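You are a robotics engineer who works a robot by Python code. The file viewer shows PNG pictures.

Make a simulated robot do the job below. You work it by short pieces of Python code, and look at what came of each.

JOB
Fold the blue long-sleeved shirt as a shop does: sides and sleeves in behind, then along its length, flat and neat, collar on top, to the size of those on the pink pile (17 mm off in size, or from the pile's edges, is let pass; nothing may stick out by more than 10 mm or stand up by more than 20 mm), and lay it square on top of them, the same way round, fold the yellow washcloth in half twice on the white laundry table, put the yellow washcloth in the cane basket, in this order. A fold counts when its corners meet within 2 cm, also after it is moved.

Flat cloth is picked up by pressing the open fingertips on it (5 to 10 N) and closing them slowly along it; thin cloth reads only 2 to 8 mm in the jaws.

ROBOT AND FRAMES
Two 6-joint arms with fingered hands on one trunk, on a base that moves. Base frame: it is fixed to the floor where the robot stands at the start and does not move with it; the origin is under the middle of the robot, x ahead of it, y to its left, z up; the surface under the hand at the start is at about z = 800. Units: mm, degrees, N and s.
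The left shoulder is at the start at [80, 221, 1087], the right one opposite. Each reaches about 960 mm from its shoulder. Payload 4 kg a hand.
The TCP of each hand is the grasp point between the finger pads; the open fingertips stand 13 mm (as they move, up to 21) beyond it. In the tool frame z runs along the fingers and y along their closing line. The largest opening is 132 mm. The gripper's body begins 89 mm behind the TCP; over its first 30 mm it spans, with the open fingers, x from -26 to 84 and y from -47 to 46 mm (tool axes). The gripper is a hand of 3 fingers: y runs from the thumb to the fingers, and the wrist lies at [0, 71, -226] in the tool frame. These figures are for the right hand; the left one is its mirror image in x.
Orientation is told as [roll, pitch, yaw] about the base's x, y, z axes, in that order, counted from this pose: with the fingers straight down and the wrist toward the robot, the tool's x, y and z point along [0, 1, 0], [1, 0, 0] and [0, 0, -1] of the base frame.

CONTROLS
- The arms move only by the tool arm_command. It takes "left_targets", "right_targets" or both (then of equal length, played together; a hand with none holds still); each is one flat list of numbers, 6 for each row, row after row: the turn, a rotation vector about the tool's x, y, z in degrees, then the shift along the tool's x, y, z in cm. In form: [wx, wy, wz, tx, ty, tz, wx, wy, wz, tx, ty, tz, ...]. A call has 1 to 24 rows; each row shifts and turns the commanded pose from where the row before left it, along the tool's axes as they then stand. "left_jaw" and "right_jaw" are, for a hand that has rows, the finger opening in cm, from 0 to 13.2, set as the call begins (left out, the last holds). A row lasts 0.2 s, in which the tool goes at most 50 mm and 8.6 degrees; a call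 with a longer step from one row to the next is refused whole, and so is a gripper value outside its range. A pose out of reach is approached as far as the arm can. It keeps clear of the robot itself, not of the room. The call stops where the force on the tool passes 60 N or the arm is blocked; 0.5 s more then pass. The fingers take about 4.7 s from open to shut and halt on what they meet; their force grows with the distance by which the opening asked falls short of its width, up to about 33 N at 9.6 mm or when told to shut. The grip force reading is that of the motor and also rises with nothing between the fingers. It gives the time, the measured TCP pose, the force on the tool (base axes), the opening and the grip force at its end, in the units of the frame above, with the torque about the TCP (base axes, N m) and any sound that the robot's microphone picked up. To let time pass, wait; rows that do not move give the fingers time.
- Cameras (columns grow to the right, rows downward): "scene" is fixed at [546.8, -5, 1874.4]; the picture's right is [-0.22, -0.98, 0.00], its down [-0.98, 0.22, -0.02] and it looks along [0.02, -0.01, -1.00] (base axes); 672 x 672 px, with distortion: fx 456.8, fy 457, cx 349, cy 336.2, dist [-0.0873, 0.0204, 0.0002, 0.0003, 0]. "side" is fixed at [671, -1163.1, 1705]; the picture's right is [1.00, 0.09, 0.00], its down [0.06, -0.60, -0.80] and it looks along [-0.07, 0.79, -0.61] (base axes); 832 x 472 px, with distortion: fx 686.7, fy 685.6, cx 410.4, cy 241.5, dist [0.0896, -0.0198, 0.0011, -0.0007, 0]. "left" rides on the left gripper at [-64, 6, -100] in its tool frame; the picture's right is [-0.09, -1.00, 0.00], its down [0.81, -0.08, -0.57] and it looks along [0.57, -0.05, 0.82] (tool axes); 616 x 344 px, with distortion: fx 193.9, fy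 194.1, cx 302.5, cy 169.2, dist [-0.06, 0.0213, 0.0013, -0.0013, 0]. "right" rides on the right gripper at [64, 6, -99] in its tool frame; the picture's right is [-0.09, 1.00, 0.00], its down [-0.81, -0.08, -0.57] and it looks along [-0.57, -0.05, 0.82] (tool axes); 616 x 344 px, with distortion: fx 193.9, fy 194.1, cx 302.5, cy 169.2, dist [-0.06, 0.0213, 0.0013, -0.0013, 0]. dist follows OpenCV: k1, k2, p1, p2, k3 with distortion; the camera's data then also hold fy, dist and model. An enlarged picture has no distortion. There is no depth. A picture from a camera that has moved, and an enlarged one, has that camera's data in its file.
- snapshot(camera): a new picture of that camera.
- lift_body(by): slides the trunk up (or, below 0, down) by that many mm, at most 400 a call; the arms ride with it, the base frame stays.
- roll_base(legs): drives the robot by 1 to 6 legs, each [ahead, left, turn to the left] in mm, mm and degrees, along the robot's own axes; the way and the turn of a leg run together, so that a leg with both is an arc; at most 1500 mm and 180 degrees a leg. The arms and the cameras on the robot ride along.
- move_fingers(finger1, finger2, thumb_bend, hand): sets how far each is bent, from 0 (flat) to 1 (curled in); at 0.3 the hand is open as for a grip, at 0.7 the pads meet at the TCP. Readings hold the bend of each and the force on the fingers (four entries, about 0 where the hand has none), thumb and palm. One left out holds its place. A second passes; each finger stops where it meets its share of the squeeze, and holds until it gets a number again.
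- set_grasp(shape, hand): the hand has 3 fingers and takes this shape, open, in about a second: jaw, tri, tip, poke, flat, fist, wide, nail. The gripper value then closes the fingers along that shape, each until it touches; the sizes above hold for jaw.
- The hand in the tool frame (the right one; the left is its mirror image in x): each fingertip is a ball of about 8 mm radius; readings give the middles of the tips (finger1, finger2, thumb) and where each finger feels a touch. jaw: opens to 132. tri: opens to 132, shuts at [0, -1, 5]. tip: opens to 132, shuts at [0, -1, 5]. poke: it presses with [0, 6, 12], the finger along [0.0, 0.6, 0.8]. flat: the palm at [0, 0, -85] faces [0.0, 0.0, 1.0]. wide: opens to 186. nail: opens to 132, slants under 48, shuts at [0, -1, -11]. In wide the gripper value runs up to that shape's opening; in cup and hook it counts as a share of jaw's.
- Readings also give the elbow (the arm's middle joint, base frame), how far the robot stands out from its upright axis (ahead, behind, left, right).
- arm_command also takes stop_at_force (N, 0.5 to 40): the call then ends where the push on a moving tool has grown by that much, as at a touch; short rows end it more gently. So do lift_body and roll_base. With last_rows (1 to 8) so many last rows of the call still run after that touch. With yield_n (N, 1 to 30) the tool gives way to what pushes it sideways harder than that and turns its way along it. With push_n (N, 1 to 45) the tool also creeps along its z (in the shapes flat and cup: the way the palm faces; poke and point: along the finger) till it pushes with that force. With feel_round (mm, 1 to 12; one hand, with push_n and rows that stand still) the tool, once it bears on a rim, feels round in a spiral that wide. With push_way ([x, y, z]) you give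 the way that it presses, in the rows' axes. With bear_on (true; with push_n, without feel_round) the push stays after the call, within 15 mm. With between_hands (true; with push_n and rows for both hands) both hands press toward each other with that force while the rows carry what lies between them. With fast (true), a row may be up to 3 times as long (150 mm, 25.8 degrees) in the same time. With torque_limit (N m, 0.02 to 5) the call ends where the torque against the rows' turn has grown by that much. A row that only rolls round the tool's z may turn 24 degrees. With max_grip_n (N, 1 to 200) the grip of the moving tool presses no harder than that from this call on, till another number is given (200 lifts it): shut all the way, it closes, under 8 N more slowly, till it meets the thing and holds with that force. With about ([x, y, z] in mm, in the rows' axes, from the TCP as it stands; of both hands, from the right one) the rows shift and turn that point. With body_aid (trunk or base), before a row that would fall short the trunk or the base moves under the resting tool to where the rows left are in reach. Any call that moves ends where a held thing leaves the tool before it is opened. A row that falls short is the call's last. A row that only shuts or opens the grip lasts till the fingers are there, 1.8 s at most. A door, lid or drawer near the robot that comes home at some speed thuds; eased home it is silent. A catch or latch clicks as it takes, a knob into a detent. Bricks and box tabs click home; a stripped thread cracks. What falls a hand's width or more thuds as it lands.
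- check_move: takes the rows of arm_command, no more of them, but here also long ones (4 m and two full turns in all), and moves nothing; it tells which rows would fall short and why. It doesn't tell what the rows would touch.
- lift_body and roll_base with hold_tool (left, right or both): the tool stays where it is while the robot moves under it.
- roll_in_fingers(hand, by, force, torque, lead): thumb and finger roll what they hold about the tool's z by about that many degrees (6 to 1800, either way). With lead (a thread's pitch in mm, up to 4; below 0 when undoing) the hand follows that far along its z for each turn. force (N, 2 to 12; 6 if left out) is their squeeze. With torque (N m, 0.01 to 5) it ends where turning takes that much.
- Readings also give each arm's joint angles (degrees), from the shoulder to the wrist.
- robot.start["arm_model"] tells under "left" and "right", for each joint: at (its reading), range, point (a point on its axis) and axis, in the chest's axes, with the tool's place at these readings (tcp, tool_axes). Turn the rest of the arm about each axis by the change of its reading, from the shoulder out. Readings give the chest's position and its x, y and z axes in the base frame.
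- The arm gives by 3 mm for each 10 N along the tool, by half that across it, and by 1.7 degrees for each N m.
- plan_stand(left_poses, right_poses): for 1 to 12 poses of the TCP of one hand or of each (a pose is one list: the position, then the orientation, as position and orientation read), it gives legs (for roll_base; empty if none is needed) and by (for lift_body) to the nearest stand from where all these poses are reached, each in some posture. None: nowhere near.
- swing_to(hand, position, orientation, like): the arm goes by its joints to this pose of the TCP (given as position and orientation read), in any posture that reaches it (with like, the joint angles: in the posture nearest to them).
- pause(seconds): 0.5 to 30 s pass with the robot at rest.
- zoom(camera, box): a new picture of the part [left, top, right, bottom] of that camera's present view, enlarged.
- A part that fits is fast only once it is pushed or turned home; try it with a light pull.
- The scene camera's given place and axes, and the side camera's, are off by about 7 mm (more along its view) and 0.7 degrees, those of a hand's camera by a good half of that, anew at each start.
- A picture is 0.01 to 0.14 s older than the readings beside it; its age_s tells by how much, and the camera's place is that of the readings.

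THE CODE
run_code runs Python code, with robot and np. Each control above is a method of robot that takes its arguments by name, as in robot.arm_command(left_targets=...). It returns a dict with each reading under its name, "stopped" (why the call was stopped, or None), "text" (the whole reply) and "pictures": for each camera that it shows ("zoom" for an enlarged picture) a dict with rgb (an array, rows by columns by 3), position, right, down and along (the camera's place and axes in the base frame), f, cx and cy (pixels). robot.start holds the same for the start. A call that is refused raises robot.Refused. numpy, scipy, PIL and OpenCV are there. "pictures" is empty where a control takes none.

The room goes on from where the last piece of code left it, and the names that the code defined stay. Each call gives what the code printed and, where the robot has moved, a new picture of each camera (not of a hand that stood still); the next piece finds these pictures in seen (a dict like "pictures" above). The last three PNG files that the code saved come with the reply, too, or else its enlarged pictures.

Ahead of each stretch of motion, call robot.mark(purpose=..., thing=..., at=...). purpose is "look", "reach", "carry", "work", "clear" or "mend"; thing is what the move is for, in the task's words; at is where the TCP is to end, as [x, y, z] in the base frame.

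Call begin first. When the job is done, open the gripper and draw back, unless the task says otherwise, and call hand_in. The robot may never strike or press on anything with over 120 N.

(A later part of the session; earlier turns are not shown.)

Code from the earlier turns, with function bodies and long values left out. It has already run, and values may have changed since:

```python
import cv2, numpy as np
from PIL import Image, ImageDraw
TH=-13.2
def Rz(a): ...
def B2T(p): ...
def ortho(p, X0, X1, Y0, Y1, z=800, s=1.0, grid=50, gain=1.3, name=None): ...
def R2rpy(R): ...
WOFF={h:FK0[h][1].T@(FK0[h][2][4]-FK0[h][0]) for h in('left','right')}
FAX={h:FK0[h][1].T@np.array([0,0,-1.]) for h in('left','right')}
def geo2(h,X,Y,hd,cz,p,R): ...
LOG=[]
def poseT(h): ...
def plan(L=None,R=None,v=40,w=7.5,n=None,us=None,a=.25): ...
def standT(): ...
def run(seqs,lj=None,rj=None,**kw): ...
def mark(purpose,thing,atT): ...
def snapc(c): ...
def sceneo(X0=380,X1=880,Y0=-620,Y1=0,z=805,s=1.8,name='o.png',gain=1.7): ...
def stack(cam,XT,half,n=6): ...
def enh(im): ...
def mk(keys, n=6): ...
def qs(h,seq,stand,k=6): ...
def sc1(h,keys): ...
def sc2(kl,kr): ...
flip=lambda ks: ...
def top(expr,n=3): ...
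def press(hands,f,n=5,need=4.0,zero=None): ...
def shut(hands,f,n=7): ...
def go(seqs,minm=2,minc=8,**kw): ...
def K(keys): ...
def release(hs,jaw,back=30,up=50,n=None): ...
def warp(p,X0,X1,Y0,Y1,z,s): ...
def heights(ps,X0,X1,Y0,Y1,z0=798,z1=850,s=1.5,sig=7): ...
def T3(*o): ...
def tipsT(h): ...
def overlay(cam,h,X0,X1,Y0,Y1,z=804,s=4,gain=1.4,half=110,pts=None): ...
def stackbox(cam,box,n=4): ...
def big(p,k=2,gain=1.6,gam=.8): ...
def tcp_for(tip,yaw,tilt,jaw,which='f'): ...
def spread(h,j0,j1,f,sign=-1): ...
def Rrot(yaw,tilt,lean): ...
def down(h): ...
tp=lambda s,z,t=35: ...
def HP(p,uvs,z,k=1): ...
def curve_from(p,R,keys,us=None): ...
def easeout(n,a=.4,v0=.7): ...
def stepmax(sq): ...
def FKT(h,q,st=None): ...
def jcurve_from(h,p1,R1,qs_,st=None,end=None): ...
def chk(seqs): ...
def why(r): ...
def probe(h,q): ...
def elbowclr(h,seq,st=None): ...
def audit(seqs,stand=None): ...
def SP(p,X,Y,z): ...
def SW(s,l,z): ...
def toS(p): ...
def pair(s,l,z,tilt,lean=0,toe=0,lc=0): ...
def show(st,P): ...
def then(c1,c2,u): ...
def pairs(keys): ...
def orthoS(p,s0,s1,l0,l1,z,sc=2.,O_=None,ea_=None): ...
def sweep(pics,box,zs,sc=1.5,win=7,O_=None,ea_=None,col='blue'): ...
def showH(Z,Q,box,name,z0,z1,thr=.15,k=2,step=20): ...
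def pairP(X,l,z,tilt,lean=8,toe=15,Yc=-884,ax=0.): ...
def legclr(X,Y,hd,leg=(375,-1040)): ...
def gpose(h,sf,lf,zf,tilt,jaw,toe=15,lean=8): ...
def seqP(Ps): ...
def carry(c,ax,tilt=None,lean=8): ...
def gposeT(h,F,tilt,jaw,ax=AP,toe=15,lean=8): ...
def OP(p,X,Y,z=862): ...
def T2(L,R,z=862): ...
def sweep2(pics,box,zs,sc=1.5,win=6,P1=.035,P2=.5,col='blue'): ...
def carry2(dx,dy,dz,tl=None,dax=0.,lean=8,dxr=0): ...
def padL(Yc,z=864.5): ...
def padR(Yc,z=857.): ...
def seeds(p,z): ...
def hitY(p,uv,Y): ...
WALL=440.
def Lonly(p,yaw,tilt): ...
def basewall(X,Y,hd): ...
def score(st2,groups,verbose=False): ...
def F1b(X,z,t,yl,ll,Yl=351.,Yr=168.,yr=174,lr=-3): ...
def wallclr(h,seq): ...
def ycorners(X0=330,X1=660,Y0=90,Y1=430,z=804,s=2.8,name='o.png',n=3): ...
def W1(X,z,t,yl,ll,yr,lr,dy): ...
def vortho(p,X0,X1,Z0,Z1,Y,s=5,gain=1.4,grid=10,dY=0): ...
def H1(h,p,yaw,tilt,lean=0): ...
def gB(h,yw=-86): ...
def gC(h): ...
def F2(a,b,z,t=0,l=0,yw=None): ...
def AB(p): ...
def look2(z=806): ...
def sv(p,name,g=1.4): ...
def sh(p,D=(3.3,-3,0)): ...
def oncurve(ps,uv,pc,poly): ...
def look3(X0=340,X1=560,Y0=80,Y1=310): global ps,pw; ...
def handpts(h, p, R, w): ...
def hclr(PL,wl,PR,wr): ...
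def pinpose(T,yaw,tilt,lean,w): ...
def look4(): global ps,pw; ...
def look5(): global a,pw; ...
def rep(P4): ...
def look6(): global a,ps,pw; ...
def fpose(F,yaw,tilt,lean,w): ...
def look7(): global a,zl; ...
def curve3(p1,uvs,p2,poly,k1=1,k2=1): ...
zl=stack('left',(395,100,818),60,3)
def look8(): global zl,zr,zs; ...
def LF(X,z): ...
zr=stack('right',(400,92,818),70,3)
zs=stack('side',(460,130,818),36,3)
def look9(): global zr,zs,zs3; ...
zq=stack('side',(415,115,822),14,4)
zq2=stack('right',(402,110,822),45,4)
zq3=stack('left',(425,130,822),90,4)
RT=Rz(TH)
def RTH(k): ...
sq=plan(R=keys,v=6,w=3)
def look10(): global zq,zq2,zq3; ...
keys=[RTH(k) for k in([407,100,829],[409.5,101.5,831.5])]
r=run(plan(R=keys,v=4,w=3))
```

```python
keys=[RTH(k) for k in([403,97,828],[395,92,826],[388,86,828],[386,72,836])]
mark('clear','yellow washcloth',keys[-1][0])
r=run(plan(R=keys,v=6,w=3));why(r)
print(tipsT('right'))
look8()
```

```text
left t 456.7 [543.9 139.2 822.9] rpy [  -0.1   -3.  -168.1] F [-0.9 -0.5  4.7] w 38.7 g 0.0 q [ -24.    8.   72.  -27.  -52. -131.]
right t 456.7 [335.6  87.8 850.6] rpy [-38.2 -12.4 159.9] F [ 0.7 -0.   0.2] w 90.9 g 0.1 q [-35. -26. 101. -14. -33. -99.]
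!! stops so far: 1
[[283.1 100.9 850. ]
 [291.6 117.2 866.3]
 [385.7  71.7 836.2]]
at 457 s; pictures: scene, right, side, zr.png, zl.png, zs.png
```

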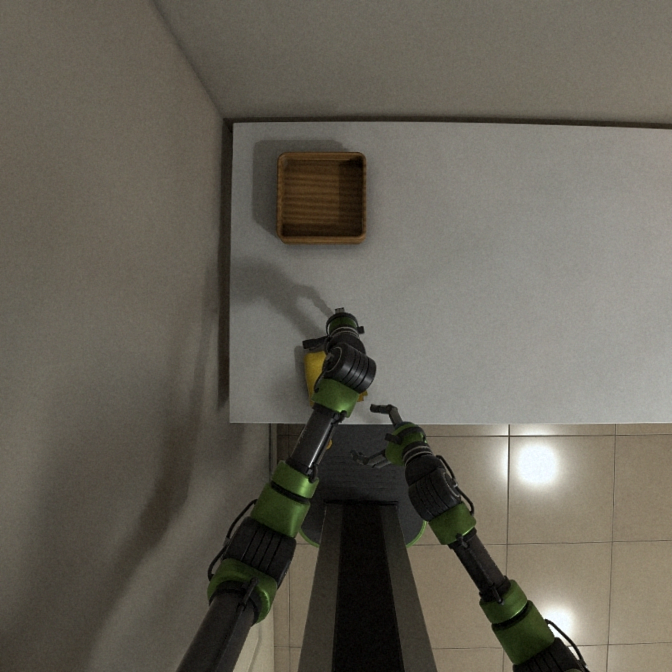

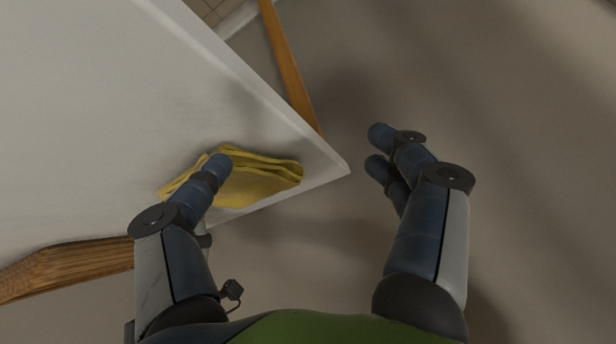

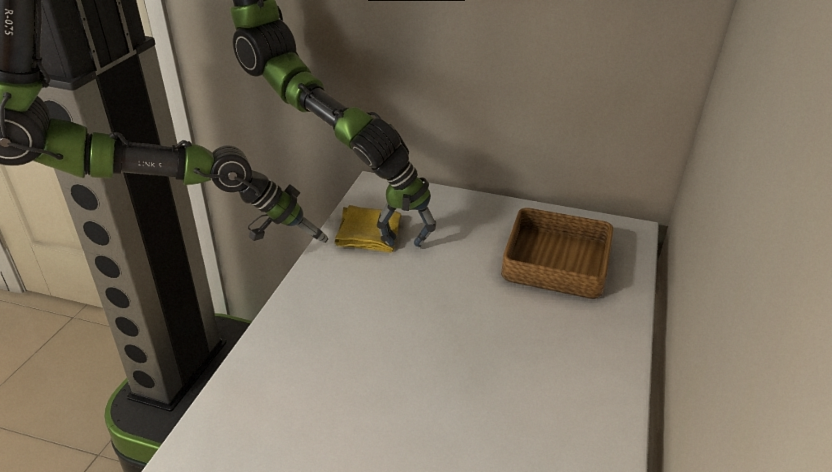

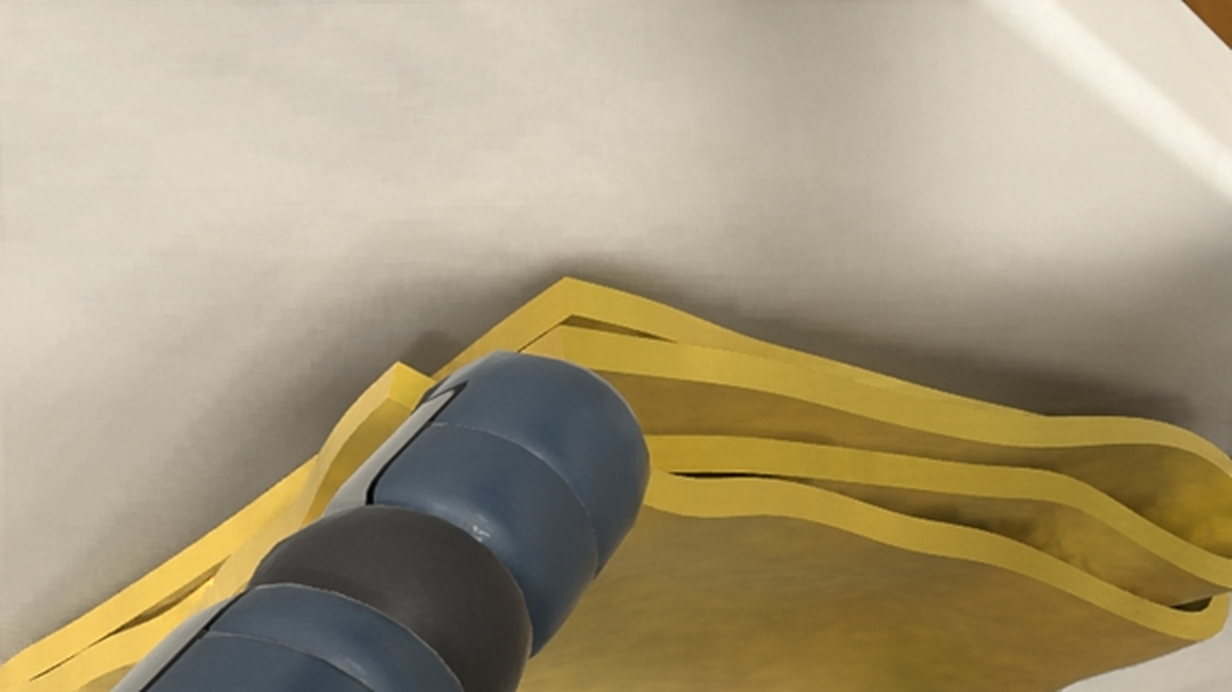

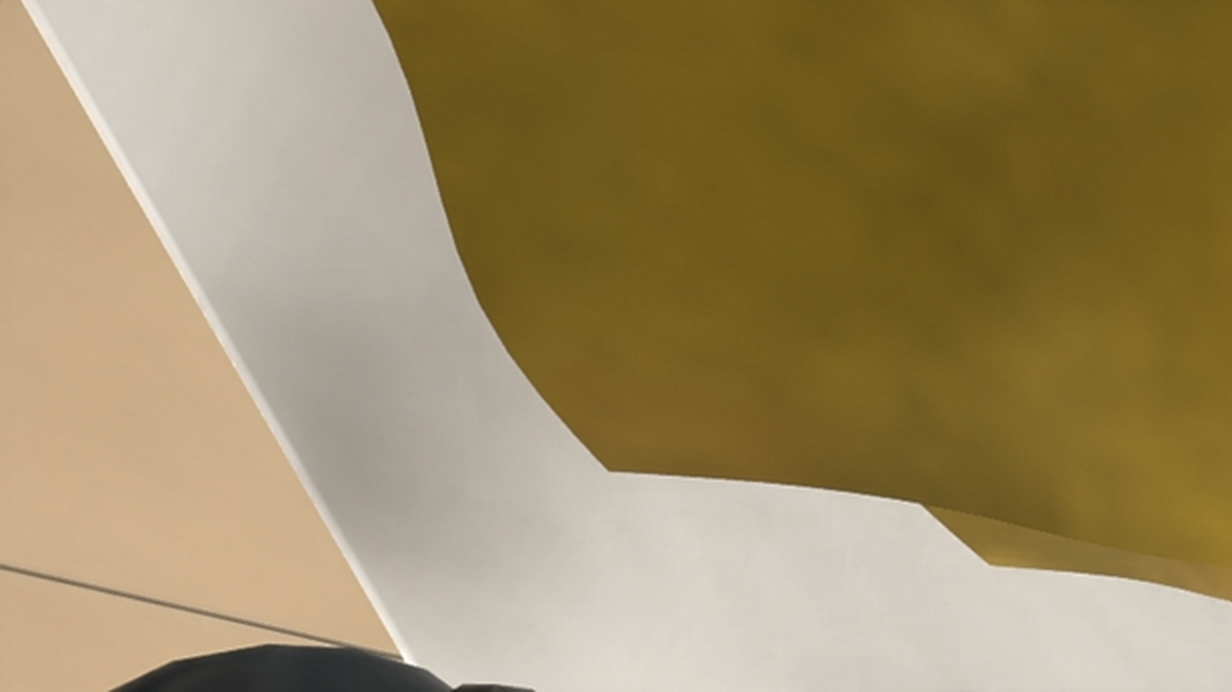

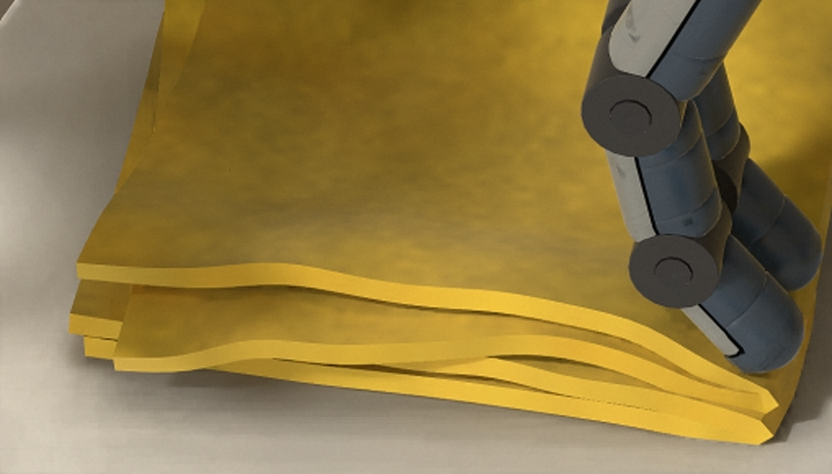

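```python
print('top',T3((zl,(304.5,235.5)),(sh(zs),(77,263))))
print('inner',T3((zl,(495,282.5)),(zr,(195,199))), T3((zl,(495,282.5)),(sh(zs),(114,358))))
print('2nd',T3((sh(zs),(70,333)),(zr,(281,162.5))),[HP(sh(zs),[(70,315)],z) for z in(811,813,815)])
print('bot',T3((sh(zs),(85,338)),(zr,(285,157))),[HP(sh(zs),[(85,356)],z) for z in(800.7,802)],[HP(zr,[(566,277)],z,2) for z in(800.7,802)])
```

```text
top (array([401.2,  95.4, 822.9]), np.float64(1.0))
inner (array([413.2,  85.7, 814.2]), np.float64(0.3)) (array([412.5,  84.4, 812.4]), np.float64(1.0))
2nd (array([400.4,  94.3, 808.4]), np.float64(1.3)) [array([[400.4,  94.1, 811. ]]), array([[401.6,  91.7, 813. ]]), array([[402.8,  89.3, 815. ]])]
bot (array([401.8,  97.3, 805.6]), np.float64(1.3)) [array([[401.9,  96.2, 800.7]]), array([[402.6,  94.6, 802. ]])] [array([[403.4, 100.5, 800.7]]), array([[401.9,  98.8, 802. ]])]
at 457 s; pictures: none, as the robot has not moved
```

```python
import linecache,re
print([k for k in LOG[-1].keys()])
last=None
for i,x in enumerate(LOG):
    try:
        t=x['time']
        if t<230: continue
        row=(round(x['left_opening']),round(x['left_grip_force']),round(x['right_opening']),round(x['right_grip_force']))
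        if row[1]>3 or row[3]>3: print(i,round(t),row,B2T(x['left_position']).round(0),B2T(x['right_position']).round(0))
    except Exception as e:
        print(i,e);break
```

```text
['stopped', 'text', 'time_s', 'left_position', 'left_orientation', 'left_wrist_force', 'left_moment', 'left_gripper_width', 'left_grip_force', 'left_shape', 'left_bend', 'left_finger forces', 'left_fingertips', 'left_joint angles', 'left_elbow', 'right_position', 'right_orientation', 'right_wrist_force', 'right_moment', 'right_gripper_width', 'right_grip_force', 'right_shape', 'right_bend', 'right_finger forces', 'right_fingertips', 'right_joint angles', 'right_elbow', "right joints allow a turn about the tool's z of", 'trunk travel left (down, up)', 'robot x, y, heading', 'stands out', 'chest position', 'chest axes', 'stops so far', 'pictures']
0 'time'
at 457 s; pictures: none, as the robot has not moved
```

```python
for i,x in enumerate(LOG):
    t=x['time_s']
    if t<230: continue
    row=(round(x['left_gripper_width'],1),round(x['left_grip_force']),round(x['right_gripper_width'],1),round(x['right_grip_force']))
    if row[1]>3 or row[3]>3: print(i,round(t),row,B2T(x['left_position']).round(0),B2T(x['right_position']).round(0))
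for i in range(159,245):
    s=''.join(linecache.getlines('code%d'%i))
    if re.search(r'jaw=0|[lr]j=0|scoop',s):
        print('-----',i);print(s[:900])
```

```text
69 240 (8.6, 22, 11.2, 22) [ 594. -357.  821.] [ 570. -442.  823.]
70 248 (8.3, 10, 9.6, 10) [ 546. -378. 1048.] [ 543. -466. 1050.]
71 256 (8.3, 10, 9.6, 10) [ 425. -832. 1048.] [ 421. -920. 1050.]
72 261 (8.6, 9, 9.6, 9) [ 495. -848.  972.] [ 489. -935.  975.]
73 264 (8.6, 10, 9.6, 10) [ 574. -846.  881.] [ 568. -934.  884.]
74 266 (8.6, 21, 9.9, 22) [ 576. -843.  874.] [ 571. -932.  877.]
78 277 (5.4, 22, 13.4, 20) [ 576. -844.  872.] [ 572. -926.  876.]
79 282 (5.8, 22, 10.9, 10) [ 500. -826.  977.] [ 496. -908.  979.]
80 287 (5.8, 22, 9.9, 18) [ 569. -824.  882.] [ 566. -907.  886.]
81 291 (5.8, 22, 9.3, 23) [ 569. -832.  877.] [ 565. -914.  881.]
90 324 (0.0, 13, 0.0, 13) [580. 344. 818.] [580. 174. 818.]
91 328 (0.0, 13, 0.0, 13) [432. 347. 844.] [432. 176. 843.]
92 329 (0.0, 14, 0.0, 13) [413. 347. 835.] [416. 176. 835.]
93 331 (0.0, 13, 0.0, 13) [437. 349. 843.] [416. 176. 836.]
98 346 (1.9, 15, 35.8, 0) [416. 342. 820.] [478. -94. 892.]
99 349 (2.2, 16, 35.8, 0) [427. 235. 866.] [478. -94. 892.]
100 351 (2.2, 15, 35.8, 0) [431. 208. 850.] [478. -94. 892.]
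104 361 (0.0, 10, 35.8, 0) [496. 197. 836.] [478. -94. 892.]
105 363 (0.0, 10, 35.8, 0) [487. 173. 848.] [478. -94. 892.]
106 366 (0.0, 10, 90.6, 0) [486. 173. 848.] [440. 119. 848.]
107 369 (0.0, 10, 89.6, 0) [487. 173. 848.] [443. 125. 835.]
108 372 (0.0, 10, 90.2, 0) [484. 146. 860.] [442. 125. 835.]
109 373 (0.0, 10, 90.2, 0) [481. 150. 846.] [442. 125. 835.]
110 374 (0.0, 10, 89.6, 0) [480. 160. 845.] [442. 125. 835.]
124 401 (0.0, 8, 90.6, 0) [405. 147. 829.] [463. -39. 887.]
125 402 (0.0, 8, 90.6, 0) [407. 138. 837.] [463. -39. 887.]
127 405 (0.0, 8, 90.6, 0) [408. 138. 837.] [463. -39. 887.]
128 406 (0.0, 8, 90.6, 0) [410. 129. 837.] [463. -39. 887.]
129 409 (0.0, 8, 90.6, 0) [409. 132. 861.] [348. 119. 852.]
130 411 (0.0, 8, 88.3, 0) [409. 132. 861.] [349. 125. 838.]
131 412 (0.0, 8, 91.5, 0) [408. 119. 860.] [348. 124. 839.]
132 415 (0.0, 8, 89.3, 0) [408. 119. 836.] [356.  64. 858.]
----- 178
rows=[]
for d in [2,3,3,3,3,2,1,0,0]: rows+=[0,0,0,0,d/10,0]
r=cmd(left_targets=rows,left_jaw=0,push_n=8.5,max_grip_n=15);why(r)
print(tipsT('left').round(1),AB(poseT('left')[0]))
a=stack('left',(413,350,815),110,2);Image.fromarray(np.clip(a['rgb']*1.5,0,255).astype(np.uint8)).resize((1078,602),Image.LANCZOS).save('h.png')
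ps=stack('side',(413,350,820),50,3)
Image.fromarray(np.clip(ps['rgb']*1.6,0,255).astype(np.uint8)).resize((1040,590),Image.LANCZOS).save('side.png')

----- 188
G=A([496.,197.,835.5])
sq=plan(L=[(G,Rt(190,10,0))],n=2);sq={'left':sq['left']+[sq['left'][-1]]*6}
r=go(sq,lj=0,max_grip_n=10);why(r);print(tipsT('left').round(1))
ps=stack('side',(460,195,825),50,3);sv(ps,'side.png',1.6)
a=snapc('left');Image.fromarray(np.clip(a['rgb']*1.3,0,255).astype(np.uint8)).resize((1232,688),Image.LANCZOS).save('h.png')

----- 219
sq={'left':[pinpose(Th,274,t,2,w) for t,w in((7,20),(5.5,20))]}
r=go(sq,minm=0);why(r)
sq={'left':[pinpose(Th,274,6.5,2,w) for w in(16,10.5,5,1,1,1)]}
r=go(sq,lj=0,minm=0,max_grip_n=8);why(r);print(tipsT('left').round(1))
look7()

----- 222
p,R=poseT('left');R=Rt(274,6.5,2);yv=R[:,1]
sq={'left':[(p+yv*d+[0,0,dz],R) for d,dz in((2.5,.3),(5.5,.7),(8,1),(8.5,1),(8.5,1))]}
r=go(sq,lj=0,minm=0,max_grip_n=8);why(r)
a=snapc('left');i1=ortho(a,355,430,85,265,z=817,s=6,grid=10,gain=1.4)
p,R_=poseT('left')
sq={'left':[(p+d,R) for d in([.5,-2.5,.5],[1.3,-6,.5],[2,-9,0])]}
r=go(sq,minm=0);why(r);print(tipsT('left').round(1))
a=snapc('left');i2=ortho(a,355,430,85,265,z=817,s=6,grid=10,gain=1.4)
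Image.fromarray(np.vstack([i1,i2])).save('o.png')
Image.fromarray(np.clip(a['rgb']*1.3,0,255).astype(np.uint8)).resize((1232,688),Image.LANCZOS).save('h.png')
at 457 s; pictures: none, as the robot has not moved
```

```python
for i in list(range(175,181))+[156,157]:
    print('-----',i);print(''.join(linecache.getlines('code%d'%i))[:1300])
for i in(96,97,98,99,89,90):
    x=LOG[i];print(i,x['time_s'],B2T(x['left_position']).round(1),x['left_orientation'],x['left_gripper_width'],x['left_fingertips'],list(x['pictures'].keys()))
```

```text
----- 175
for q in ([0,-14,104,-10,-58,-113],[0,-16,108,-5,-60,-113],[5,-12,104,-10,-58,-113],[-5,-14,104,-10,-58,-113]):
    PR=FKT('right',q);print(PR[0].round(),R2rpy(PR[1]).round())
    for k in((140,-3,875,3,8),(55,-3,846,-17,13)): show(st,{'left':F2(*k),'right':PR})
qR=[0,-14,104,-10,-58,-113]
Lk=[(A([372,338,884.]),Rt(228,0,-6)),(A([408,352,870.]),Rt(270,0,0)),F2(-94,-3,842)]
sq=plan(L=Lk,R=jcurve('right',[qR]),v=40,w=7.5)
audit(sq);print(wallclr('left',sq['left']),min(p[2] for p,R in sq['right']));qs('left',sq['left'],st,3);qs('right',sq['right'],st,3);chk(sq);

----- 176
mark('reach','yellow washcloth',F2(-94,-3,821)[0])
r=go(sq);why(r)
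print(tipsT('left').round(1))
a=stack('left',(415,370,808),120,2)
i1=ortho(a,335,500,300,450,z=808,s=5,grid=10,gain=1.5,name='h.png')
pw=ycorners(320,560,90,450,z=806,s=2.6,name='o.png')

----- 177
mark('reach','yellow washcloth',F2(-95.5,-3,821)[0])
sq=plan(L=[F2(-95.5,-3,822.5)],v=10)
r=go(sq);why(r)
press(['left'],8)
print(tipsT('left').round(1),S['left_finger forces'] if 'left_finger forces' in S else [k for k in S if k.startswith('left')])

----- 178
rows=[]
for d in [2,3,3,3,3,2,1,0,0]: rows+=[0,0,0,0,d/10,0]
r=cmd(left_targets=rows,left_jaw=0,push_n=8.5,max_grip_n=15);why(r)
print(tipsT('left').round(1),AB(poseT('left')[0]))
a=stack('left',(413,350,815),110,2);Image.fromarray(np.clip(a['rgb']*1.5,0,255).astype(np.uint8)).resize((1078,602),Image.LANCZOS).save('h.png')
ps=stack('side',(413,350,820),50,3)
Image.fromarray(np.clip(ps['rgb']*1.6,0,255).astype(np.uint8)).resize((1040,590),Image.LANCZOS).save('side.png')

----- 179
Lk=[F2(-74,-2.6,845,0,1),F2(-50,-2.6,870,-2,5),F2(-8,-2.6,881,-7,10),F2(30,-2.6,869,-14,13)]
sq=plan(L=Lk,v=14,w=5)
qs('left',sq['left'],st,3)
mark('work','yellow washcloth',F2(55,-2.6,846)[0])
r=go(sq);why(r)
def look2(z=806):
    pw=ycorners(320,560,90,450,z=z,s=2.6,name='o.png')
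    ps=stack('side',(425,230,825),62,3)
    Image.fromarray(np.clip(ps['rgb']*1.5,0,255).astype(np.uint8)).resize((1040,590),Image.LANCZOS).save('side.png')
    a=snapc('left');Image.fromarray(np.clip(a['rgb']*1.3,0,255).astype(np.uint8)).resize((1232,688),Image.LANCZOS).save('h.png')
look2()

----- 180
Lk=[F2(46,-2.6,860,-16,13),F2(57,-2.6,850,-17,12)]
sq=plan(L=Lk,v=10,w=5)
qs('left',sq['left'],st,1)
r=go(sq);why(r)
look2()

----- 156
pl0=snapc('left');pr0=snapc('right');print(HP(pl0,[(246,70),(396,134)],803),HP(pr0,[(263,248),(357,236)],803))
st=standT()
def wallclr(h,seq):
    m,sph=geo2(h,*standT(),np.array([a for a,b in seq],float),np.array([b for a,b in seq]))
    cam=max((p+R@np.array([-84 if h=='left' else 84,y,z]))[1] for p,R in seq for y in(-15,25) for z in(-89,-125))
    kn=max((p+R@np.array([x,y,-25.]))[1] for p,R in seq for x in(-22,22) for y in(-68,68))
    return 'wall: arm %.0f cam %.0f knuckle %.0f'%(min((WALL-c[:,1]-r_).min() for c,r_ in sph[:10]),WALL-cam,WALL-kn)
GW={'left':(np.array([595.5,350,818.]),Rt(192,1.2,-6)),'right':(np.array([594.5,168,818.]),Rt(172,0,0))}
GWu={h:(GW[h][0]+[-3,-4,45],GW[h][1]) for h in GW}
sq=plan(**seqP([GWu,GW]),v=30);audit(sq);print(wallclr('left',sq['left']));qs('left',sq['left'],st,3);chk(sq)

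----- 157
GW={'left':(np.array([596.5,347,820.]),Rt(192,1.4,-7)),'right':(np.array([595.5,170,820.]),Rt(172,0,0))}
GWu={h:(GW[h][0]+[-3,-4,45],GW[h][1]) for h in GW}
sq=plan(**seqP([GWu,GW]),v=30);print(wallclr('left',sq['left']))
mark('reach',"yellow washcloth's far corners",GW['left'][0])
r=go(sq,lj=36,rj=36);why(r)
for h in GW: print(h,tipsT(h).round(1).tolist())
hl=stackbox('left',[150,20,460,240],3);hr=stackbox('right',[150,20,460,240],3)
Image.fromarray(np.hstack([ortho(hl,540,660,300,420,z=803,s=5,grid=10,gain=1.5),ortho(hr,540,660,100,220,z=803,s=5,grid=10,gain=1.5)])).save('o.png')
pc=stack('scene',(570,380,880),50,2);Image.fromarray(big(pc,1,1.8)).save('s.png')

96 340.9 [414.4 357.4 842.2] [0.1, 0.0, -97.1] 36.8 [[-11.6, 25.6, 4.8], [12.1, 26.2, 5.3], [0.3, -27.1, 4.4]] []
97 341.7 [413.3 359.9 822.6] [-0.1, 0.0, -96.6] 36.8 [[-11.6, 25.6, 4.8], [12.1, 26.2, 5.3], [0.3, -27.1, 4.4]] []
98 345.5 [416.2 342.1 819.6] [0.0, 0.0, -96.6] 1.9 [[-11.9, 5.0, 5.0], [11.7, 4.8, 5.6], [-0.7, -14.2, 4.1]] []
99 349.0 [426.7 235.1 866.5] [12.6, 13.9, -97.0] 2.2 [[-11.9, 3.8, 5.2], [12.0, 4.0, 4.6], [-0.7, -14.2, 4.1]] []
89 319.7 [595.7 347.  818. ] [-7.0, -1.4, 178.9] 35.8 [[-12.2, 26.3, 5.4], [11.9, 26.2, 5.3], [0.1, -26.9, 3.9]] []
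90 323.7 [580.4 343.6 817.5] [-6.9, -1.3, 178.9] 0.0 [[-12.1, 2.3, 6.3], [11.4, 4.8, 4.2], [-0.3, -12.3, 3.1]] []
at 457 s; pictures: none, as the robot has not moved
```

```python
st=standT();print(np.round(st,1))
for yaw in(0,12,25):
  for t in(40,50):
    print(yaw,t,round(score(st,[H1('right',[327,150,812],yaw,t)],True)))
res=[]
G=[H1('right',[810,196,1010],0,45),H1('right',[858,196,850],0,20),H1('right',[850,196,835],0,0),H1('right',[850,196,960],0,10)]
for X in range(100,320,20):
  for Y in range(-140,60,20):
    for hd in(0,10,20,30,40):
      if legclr(X,Y,hd,(375,361))<38 or basewall(X,Y,hd)<30 or X-66*np.cos(np.radians(hd))+110*abs(np.sin(np.radians(hd)))>285: continue
      for cz in(1518,1440,1360,1280):
        s=score((X,Y,hd,cz),G)
        if s>4: res.append((round(s),X,Y,hd,cz))
for cz in(1518,1440,1360,1280): print(cz,sorted([x for x in res if x[4]==cz],reverse=True)[:8], sorted([x for x in res if x[4]==cz and x[0]>=8],key=lambda x:np.hypot(x[1]-26,x[2]-84)+3*x[3])[:4])
pb=stack('scene',(858,200,830),50,3);ortho(pb,730,990,70,330,z=861,s=3.2,grid=10,gain=1.8,name='o.png');ortho(pb,730,990,70,330,z=805,s=3.2,grid=10,gain=2.2,name='o2.png')
ps=stack('side',(858,200,830),75,3);sv(ps,'s.png',1.6)
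```

```text
[  25.7   83.1   -0.5 1518.1]
   right [327. 150. 812.] m38 wall238 elb93 [-66.  -7.  84.   0. -77.  65.]
0 40 38
   right [327. 150. 812.] m35 wall238 elb97 [-72.  -8.  82. -10. -71.  74.]
0 50 35
   right [327. 150. 812.] m38 wall257 elb98 [-64.  -9.  87.   0. -77.  51.]
12 40 38
   right [327. 150. 812.] m38 wall260 elb106 [-69. -12.  85.  -9. -68.  60.]
12 50 38
   right [327. 150. 812.] m38 wall273 elb101 [-61. -12.  89.   0. -77.  35.]
25 40 38
   right [327. 150. 812.] m42 wall279 elb113 [-65. -15.  88.  -7. -66.  42.]
25 50 42
1518 [] []
1440 [] []
1360 [] []
1280 [] []
at 457 s; pictures: o.png, o2.png, s.png
```

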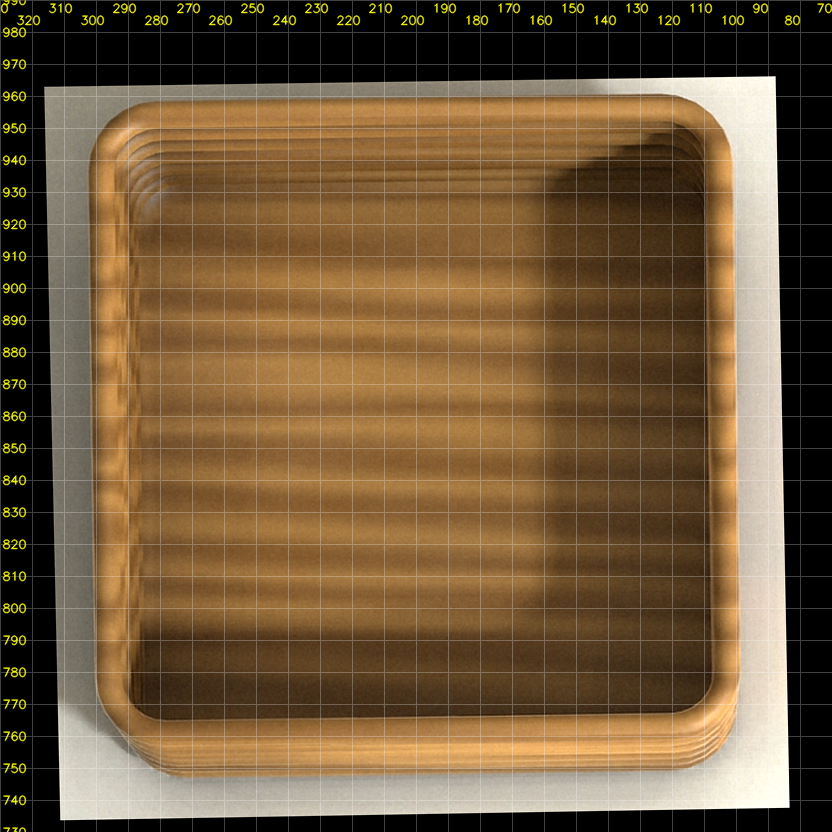

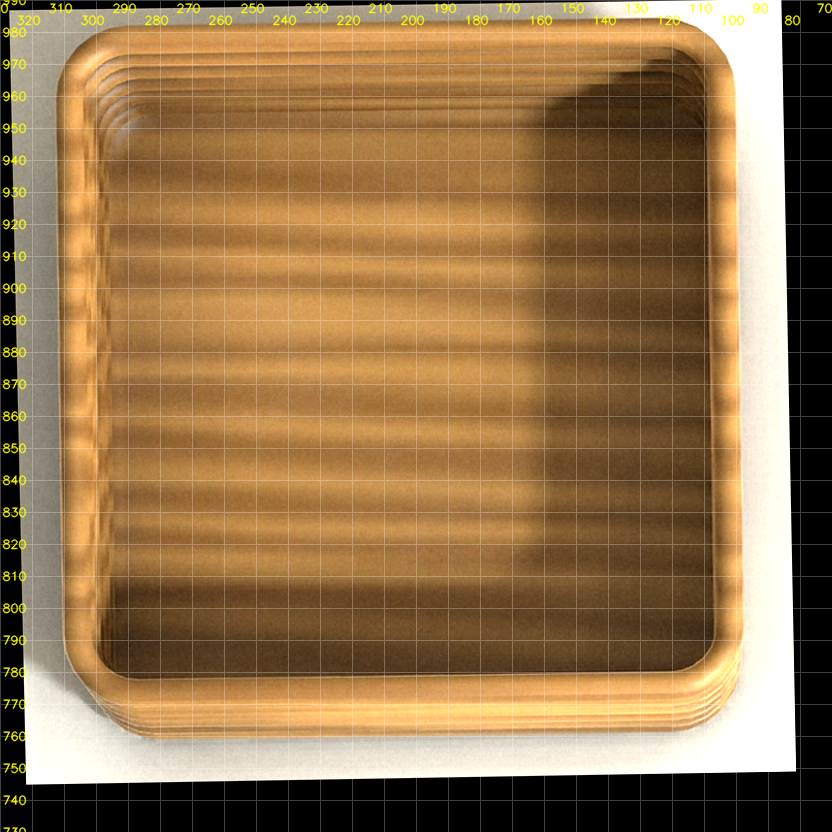

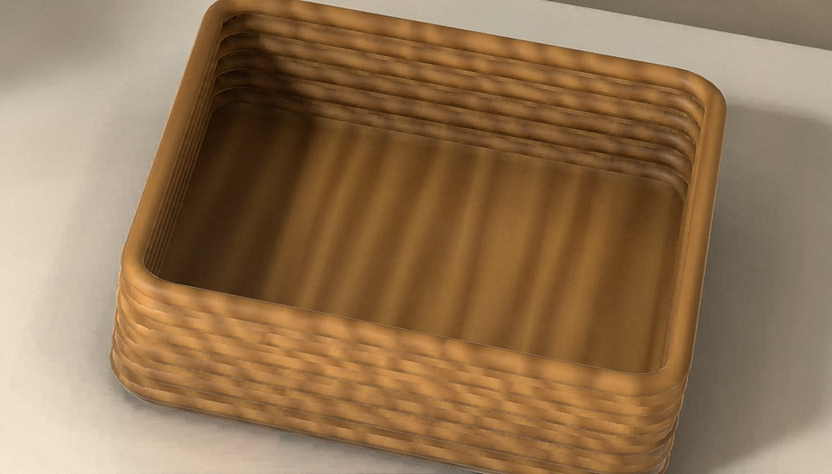

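```python
print(WOFF,FAX,WALL)
def stands(G,czs=(1518,1440,1360,1280,1200),top=4):
    res=[]
    for X in range(100,350,20):
      for Y in range(-160,100,20):
        for hd in(-10,0,10,20,30,40,50):
          if legclr(X,Y,hd,(375,361))<38 or basewall(X,Y,hd)<30 or X-66*np.cos(np.radians(hd))+110*abs(np.sin(np.radians(hd)))>285: continue
          for cz in czs:
            m=min(geo2(h,X,Y,hd,cz,P[h][0][None],P[h][1][None])[0].min() for P in G for h in P)
            res.append((round(m),X,Y,hd,cz))
    for cz in czs: print(cz,sorted([x for x in res if x[4]==cz],reverse=True)[:top])
    return res
for h in('right','left'):
    print(h)
    G=[H1(h,[810,196,1010],0,45),H1(h,[858,196,850],0,20),H1(h,[850,196,835],0,5)]
    res=stands(G)
```

```text
{'left': array([   0. ,   70.7, -225.6]), 'right': array([  -0. ,   70.7, -225.7])} {'left': array([ 0. , -0.6,  0.8]), 'right': array([-0. , -0.6,  0.8])} 440.0
right
1518 [(9, 240, 0, 50, 1518), (9, 240, -20, 50, 1518), (9, 220, 20, 50, 1518), (9, 220, 0, 50, 1518)]
1440 [(1, 300, -40, 20, 1440), (1, 260, -100, 40, 1440), (1, 240, -140, 50, 1440), (1, 220, -120, 50, 1440)]
1360 [(-5, 320, -80, 10, 1360), (-5, 300, -60, 10, 1360), (-5, 280, -140, 30, 1360), (-6, 340, -40, 0, 1360)]
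1280 [(-9, 300, -160, 20, 1280), (-10, 340, -100, 0, 1280), (-10, 320, -80, 0, 1280), (-10, 320, -120, 10, 1280)]
1200 [(-13, 320, -120, 0, 1200), (-13, 320, -160, 10, 1200), (-14, 340, -140, 0, 1200), (-14, 300, -100, 0, 1200)]
left
1518 [(10, 300, -140, 0, 1518), (10, 260, -100, -10, 1518), (9, 300, -120, 0, 1518), (9, 280, -160, -10, 1518)]
1440 [(-1, 300, -40, 20, 1440), (-1, 300, -60, 20, 1440), (-1, 300, -80, 20, 1440), (-1, 300, -100, 20, 1440)]
1360 [(-9, 280, -140, 30, 1360), (-9, 280, -160, 30, 1360), (-9, 240, -140, 20, 1360), (-9, 240, -160, 20, 1360)]
1280 [(-16, 240, -140, 30, 1280), (-16, 240, -160, 30, 1280), (-16, 200, -160, 20, 1280), (-16, 160, -160, 10, 1280)]
1200 [(-21, 240, -80, 40, 1200), (-21, 240, -100, 40, 1200), (-21, 240, -120, 40, 1200), (-21, 200, -100, 30, 1200)]
at 457 s; pictures: none, as the robot has not moved
```

```python
for Y in(160,200,240,280):
  for yaw in(-25,0,12):
    for t in(35,48):
        P=H1('left',[327,Y,812],yaw,t)
        try:
            print(Y,yaw,t,end=' ');score(st,[P],True)
        except Exception as e: print('x')
print()
for s2 in[(280,-100,0,1518),(300,-120,0,1518),(260,-100,-10,1518),(280,-70,0,1518)]:
    print(s2,round(legclr(*s2[:3],(375,361))))
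    score(s2,[H1('left',[810,196,1010],0,45),H1('left',[845,196,890],0,40),H1('left',[858,196,850],0,20),H1('left',[850,196,835],0,5),H1('left',[850,196,950],0,20)],True)
```

```text
160 -25 35    left [327. 160. 812.] m31 wall10 elb99 [-35. -26. 100.   1. -80.  11.]
160 -25 48    left [327. 160. 812.] m15 wall-16 elb122 [-39. -31.  99.  -2. -61.  15.]
160 0 35    left [327. 160. 812.] m36 wall6 elb109 [-43. -24.  99.   4. -79.  43.]
160 0 48    left [327. 160. 812.] m25 wall-25 elb139 [-54. -27.  97.  -7. -66.  57.]
160 12 35    left [327. 160. 812.] m36 wall10 elb109 [-46. -22.  98.   4. -79.  57.]
160 12 48    left [327. 160. 812.] m33 wall-13 elb134 [-58. -24.  95.  -8. -69.  73.]
200 -25 35    left [327. 200. 812.] m24 wall24 elb81 [-24. -28. 102.  -0. -79.  -0.]
200 -25 48    left [327. 200. 812.] m8 wall11 elb94 [-24. -34. 100.   0. -59.  -0.]
200 0 35    left [327. 200. 812.] m27 wall7 elb100 [-34. -27. 101.   3. -78.  34.]
200 0 48    left [327. 200. 812.] m15 wall-29 elb136 [-45. -31.  99.  -6. -63.  48.]
200 12 35    left [327. 200. 812.] m31 wall6 elb103 [-37. -26. 100.   4. -78.  49.]
200 12 48    left [327. 200. 812.] m22 wall-26 elb137 [-50. -28.  98.  -8. -66.  66.]
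240 -25 35    left [327. 240. 812.] m20 wall53 elb51 [-11. -30. 103.  -1. -78. -13.]
240 -25 48    left [327. 240. 812.] m4 wall65 elb39 [ -6. -35. 101.   3. -58. -20.]
240 0 35    left [327. 240. 812.] m21 wall25 elb79 [-22. -30. 103.   2. -78.  22.]
240 0 48    left [327. 240. 812.] m6 wall-10 elb114 [-31. -34. 101.  -5. -60.  34.]
240 12 35    left [327. 240. 812.] m23 wall18 elb87 [-27. -29. 102.   3. -77.  38.]
240 12 48    left [327. 240. 812.] m12 wall-23 elb128 [-40. -32. 100.  -7. -63.  55.]
280 -25 35    left [327. 280. 812.] m19 wall78 elb12 [  3. -31. 103.  -2. -77. -27.]
280 -25 48    left [327. 280. 812.] m5 wall57 elb-24 [ 14. -35. 101.   6. -60. -41.]
280 0 35    left [327. 280. 812.] m17 wall60 elb44 [ -8. -31. 103.   1. -77.   9.]
280 0 48    left [327. 280. 812.] m1 wall42 elb62 [-12. -36. 101.  -2. -57.  14.]
280 12 35    left [327. 280. 812.] m19 wall46 elb58 [-14. -31. 103.   2. -77.  25.]
280 12 48    left [327. 280. 812.] m5 wall8 elb96 [-24. -35. 101.  -5. -60.  39.]

(280, -100, 0, 1518) 149
   left [ 810.  196. 1010.] m10 wall192 elb106 [  12.   -4.  113.    1. -105.  -12.]
   left [845. 196. 890.] m25 wall192 elb148 [ 11.   3.  86.  -0. -90. -11.]
   left [858. 196. 850.] m14 wall192 elb244 [   9.   20.   61.   -3. -100.   -9.]
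   left [850. 196. 835.] m5 wall192 elb325 [   8.   35.   32.   -5. -102.   -7.]
   left [850. 196. 950.] m-4 wall192 elb225 [   9.   16.   82.   -3. -119.  -10.]
(300, -120, 0, 1518) 169
   left [ 810.  196. 1010.] m10 wall192 elb93 [  16.   -6.  115.    1. -105.  -16.]
   left [845. 196. 890.] m25 wall192 elb134 [ 14.   1.  89.  -0. -90. -14.]
   left [858. 196. 850.] m13 wall192 elb228 [  11.   17.   65.   -4. -102.  -12.]
   left [850. 196. 835.] m9 wall192 elb300 [  10.   30.   41.   -6. -106.  -10.]
   left [850. 196. 950.] m-5 wall192 elb212 [  12.   14.   86.   -5. -120.  -13.]
(260, -100, -10, 1518) 162
   left [ 810.  196. 1010.] m10 wall192 elb95 [  26.   -5.  115.    1. -105.  -15.]
   left [845. 196. 890.] m25 wall192 elb138 [ 24.   1.  89.  -0. -90. -14.]
   left [858. 196. 850.] m13 wall192 elb236 [  21.   17.   65.   -4. -102.  -11.]
   left [850. 196. 835.] m10 wall192 elb310 [  20.   30.   40.   -6. -105.  -10.]
   left [850. 196. 950.] m-5 wall192 elb218 [  21.   14.   86.   -4. -120.  -13.]
(280, -70, 0, 1518) 119
   left [ 810.  196. 1010.] m10 wall192 elb101 [   8.   -4.  114.    1. -104.   -7.]
   left [845. 196. 890.] m25 wall192 elb142 [  6.   3.  87.  -0. -90.  -6.]
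   left [858. 196. 850.] m14 wall192 elb238 [   5.   19.   62.   -2. -101.   -5.]
   left [850. 196. 835.] m6 wall192 elb316 [   5.   34.   34.   -3. -103.   -5.]
   left [850. 196. 950.] m-4 wall192 elb219 [   5.   16.   83.   -2. -119.   -6.]
at 457 s; pictures: none, as the robot has not moved
```

```python
for Y in(60,80,100,120):
    for t in(36,42):
        P={'left':fpose([352,Y,823],0,t,0,20)};print(Y,t,end='');score(st,[P],True)
for q in([15,-10,104,-10,-52,-105],[25,-4,100,-10,-52,-105],[30,-2,104,-10,-55,-105],[20,-8,108,-10,-50,-100]):
    PR=FKT('right',q);print(q,PR[0].round(),R2rpy(PR[1]).round());show(st,{'left':fpose([352,80,823],0,38,0,20),'right':PR})
```

```text
60 36   left [334.5  60.  816.5] m34 wall50 elb99 [-57. -12.  91.   4. -81.  57.]
60 42   left [335.3  60.  814.7] m39 wall42 elb105 [-61. -13.  90.  -2. -76.  62.]
80 36   left [334.5  80.  816.5] m34 wall38 elb103 [-55. -15.  93.   3. -81.  55.]
80 42   left [335.3  80.  814.7] m40 wall29 elb110 [-59. -16.  92.  -2. -75.  60.]
100 36   left [334.5 100.  816.5] m34 wall27 elb105 [-52. -17.  95.   3. -80.  52.]
100 42   left [335.3 100.  814.7] m40 wall17 elb114 [-57. -18.  94.  -2. -75.  58.]
120 36   left [334.5 120.  816.5] m35 wall18 elb107 [-50. -19.  97.   3. -80.  49.]
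120 42   left [335.3 120.  814.7] m41 wall7 elb117 [-54. -21.  96.  -2. -74.  55.]
[15, -10, 104, -10, -52, -105] [ 546. -206.  939.] [-37. -12. 110.]
[[-56, -15, 93, 2, -79, 56], [15, -10, 104, -10, -52, -105]] m36 clr160 elb [194, 156]
[25, -4, 100, -10, -52, -105] [ 570. -302.  955.] [-39. -11. 100.]
[[-56, -15, 93, 2, -79, 56], [25, -4, 100, -10, -52, -105]] m36 clr179 elb [194, 193]
[30, -2, 104, -10, -55, -105] [ 572. -354.  999.] [-42.  -9.  95.]
[[-56, -15, 93, 2, -79, 56], [30, -2, 104, -10, -55, -105]] m36 clr181 elb [194, 206]
[20, -8, 108, -10, -50, -100] [ 580. -256. 1000.] [-47. -10. 104.]
[[-56, -15, 93, 2, -79, 56], [20, -8, 108, -10, -50, -100]] m36 clr172 elb [194, 168]
at 457 s; pictures: none, as the robot has not moved
```

```python
pl,Rl=poseT('left')
mark('clear','yellow washcloth',pl+[-4,0,42])
r=run(plan(L=[(pl+[0,0,10],Rl),(pl+[-4,0,42],Rl)],v=12,w=4));why(r)
look8()
```

```text
left t 458.1 [539.  139.  863.7] rpy [  -0.1   -2.8 -168.1] F [-0.8  0.1  1.1] w 38.4 g 0.1 q [ -25.    6.   82.  -25.  -59. -135.]
right t 458.1 [335.8  87.7 850.6] rpy [-38.2 -12.4 159.9] F [0.7 0.1 0.2] w 90.9 g 0.1 q [-35. -26. 101. -14. -33. -99.]
!! stops so far: 1
at 458 s; pictures: scene, left, side, zr.png, zl.png, zs.png
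```

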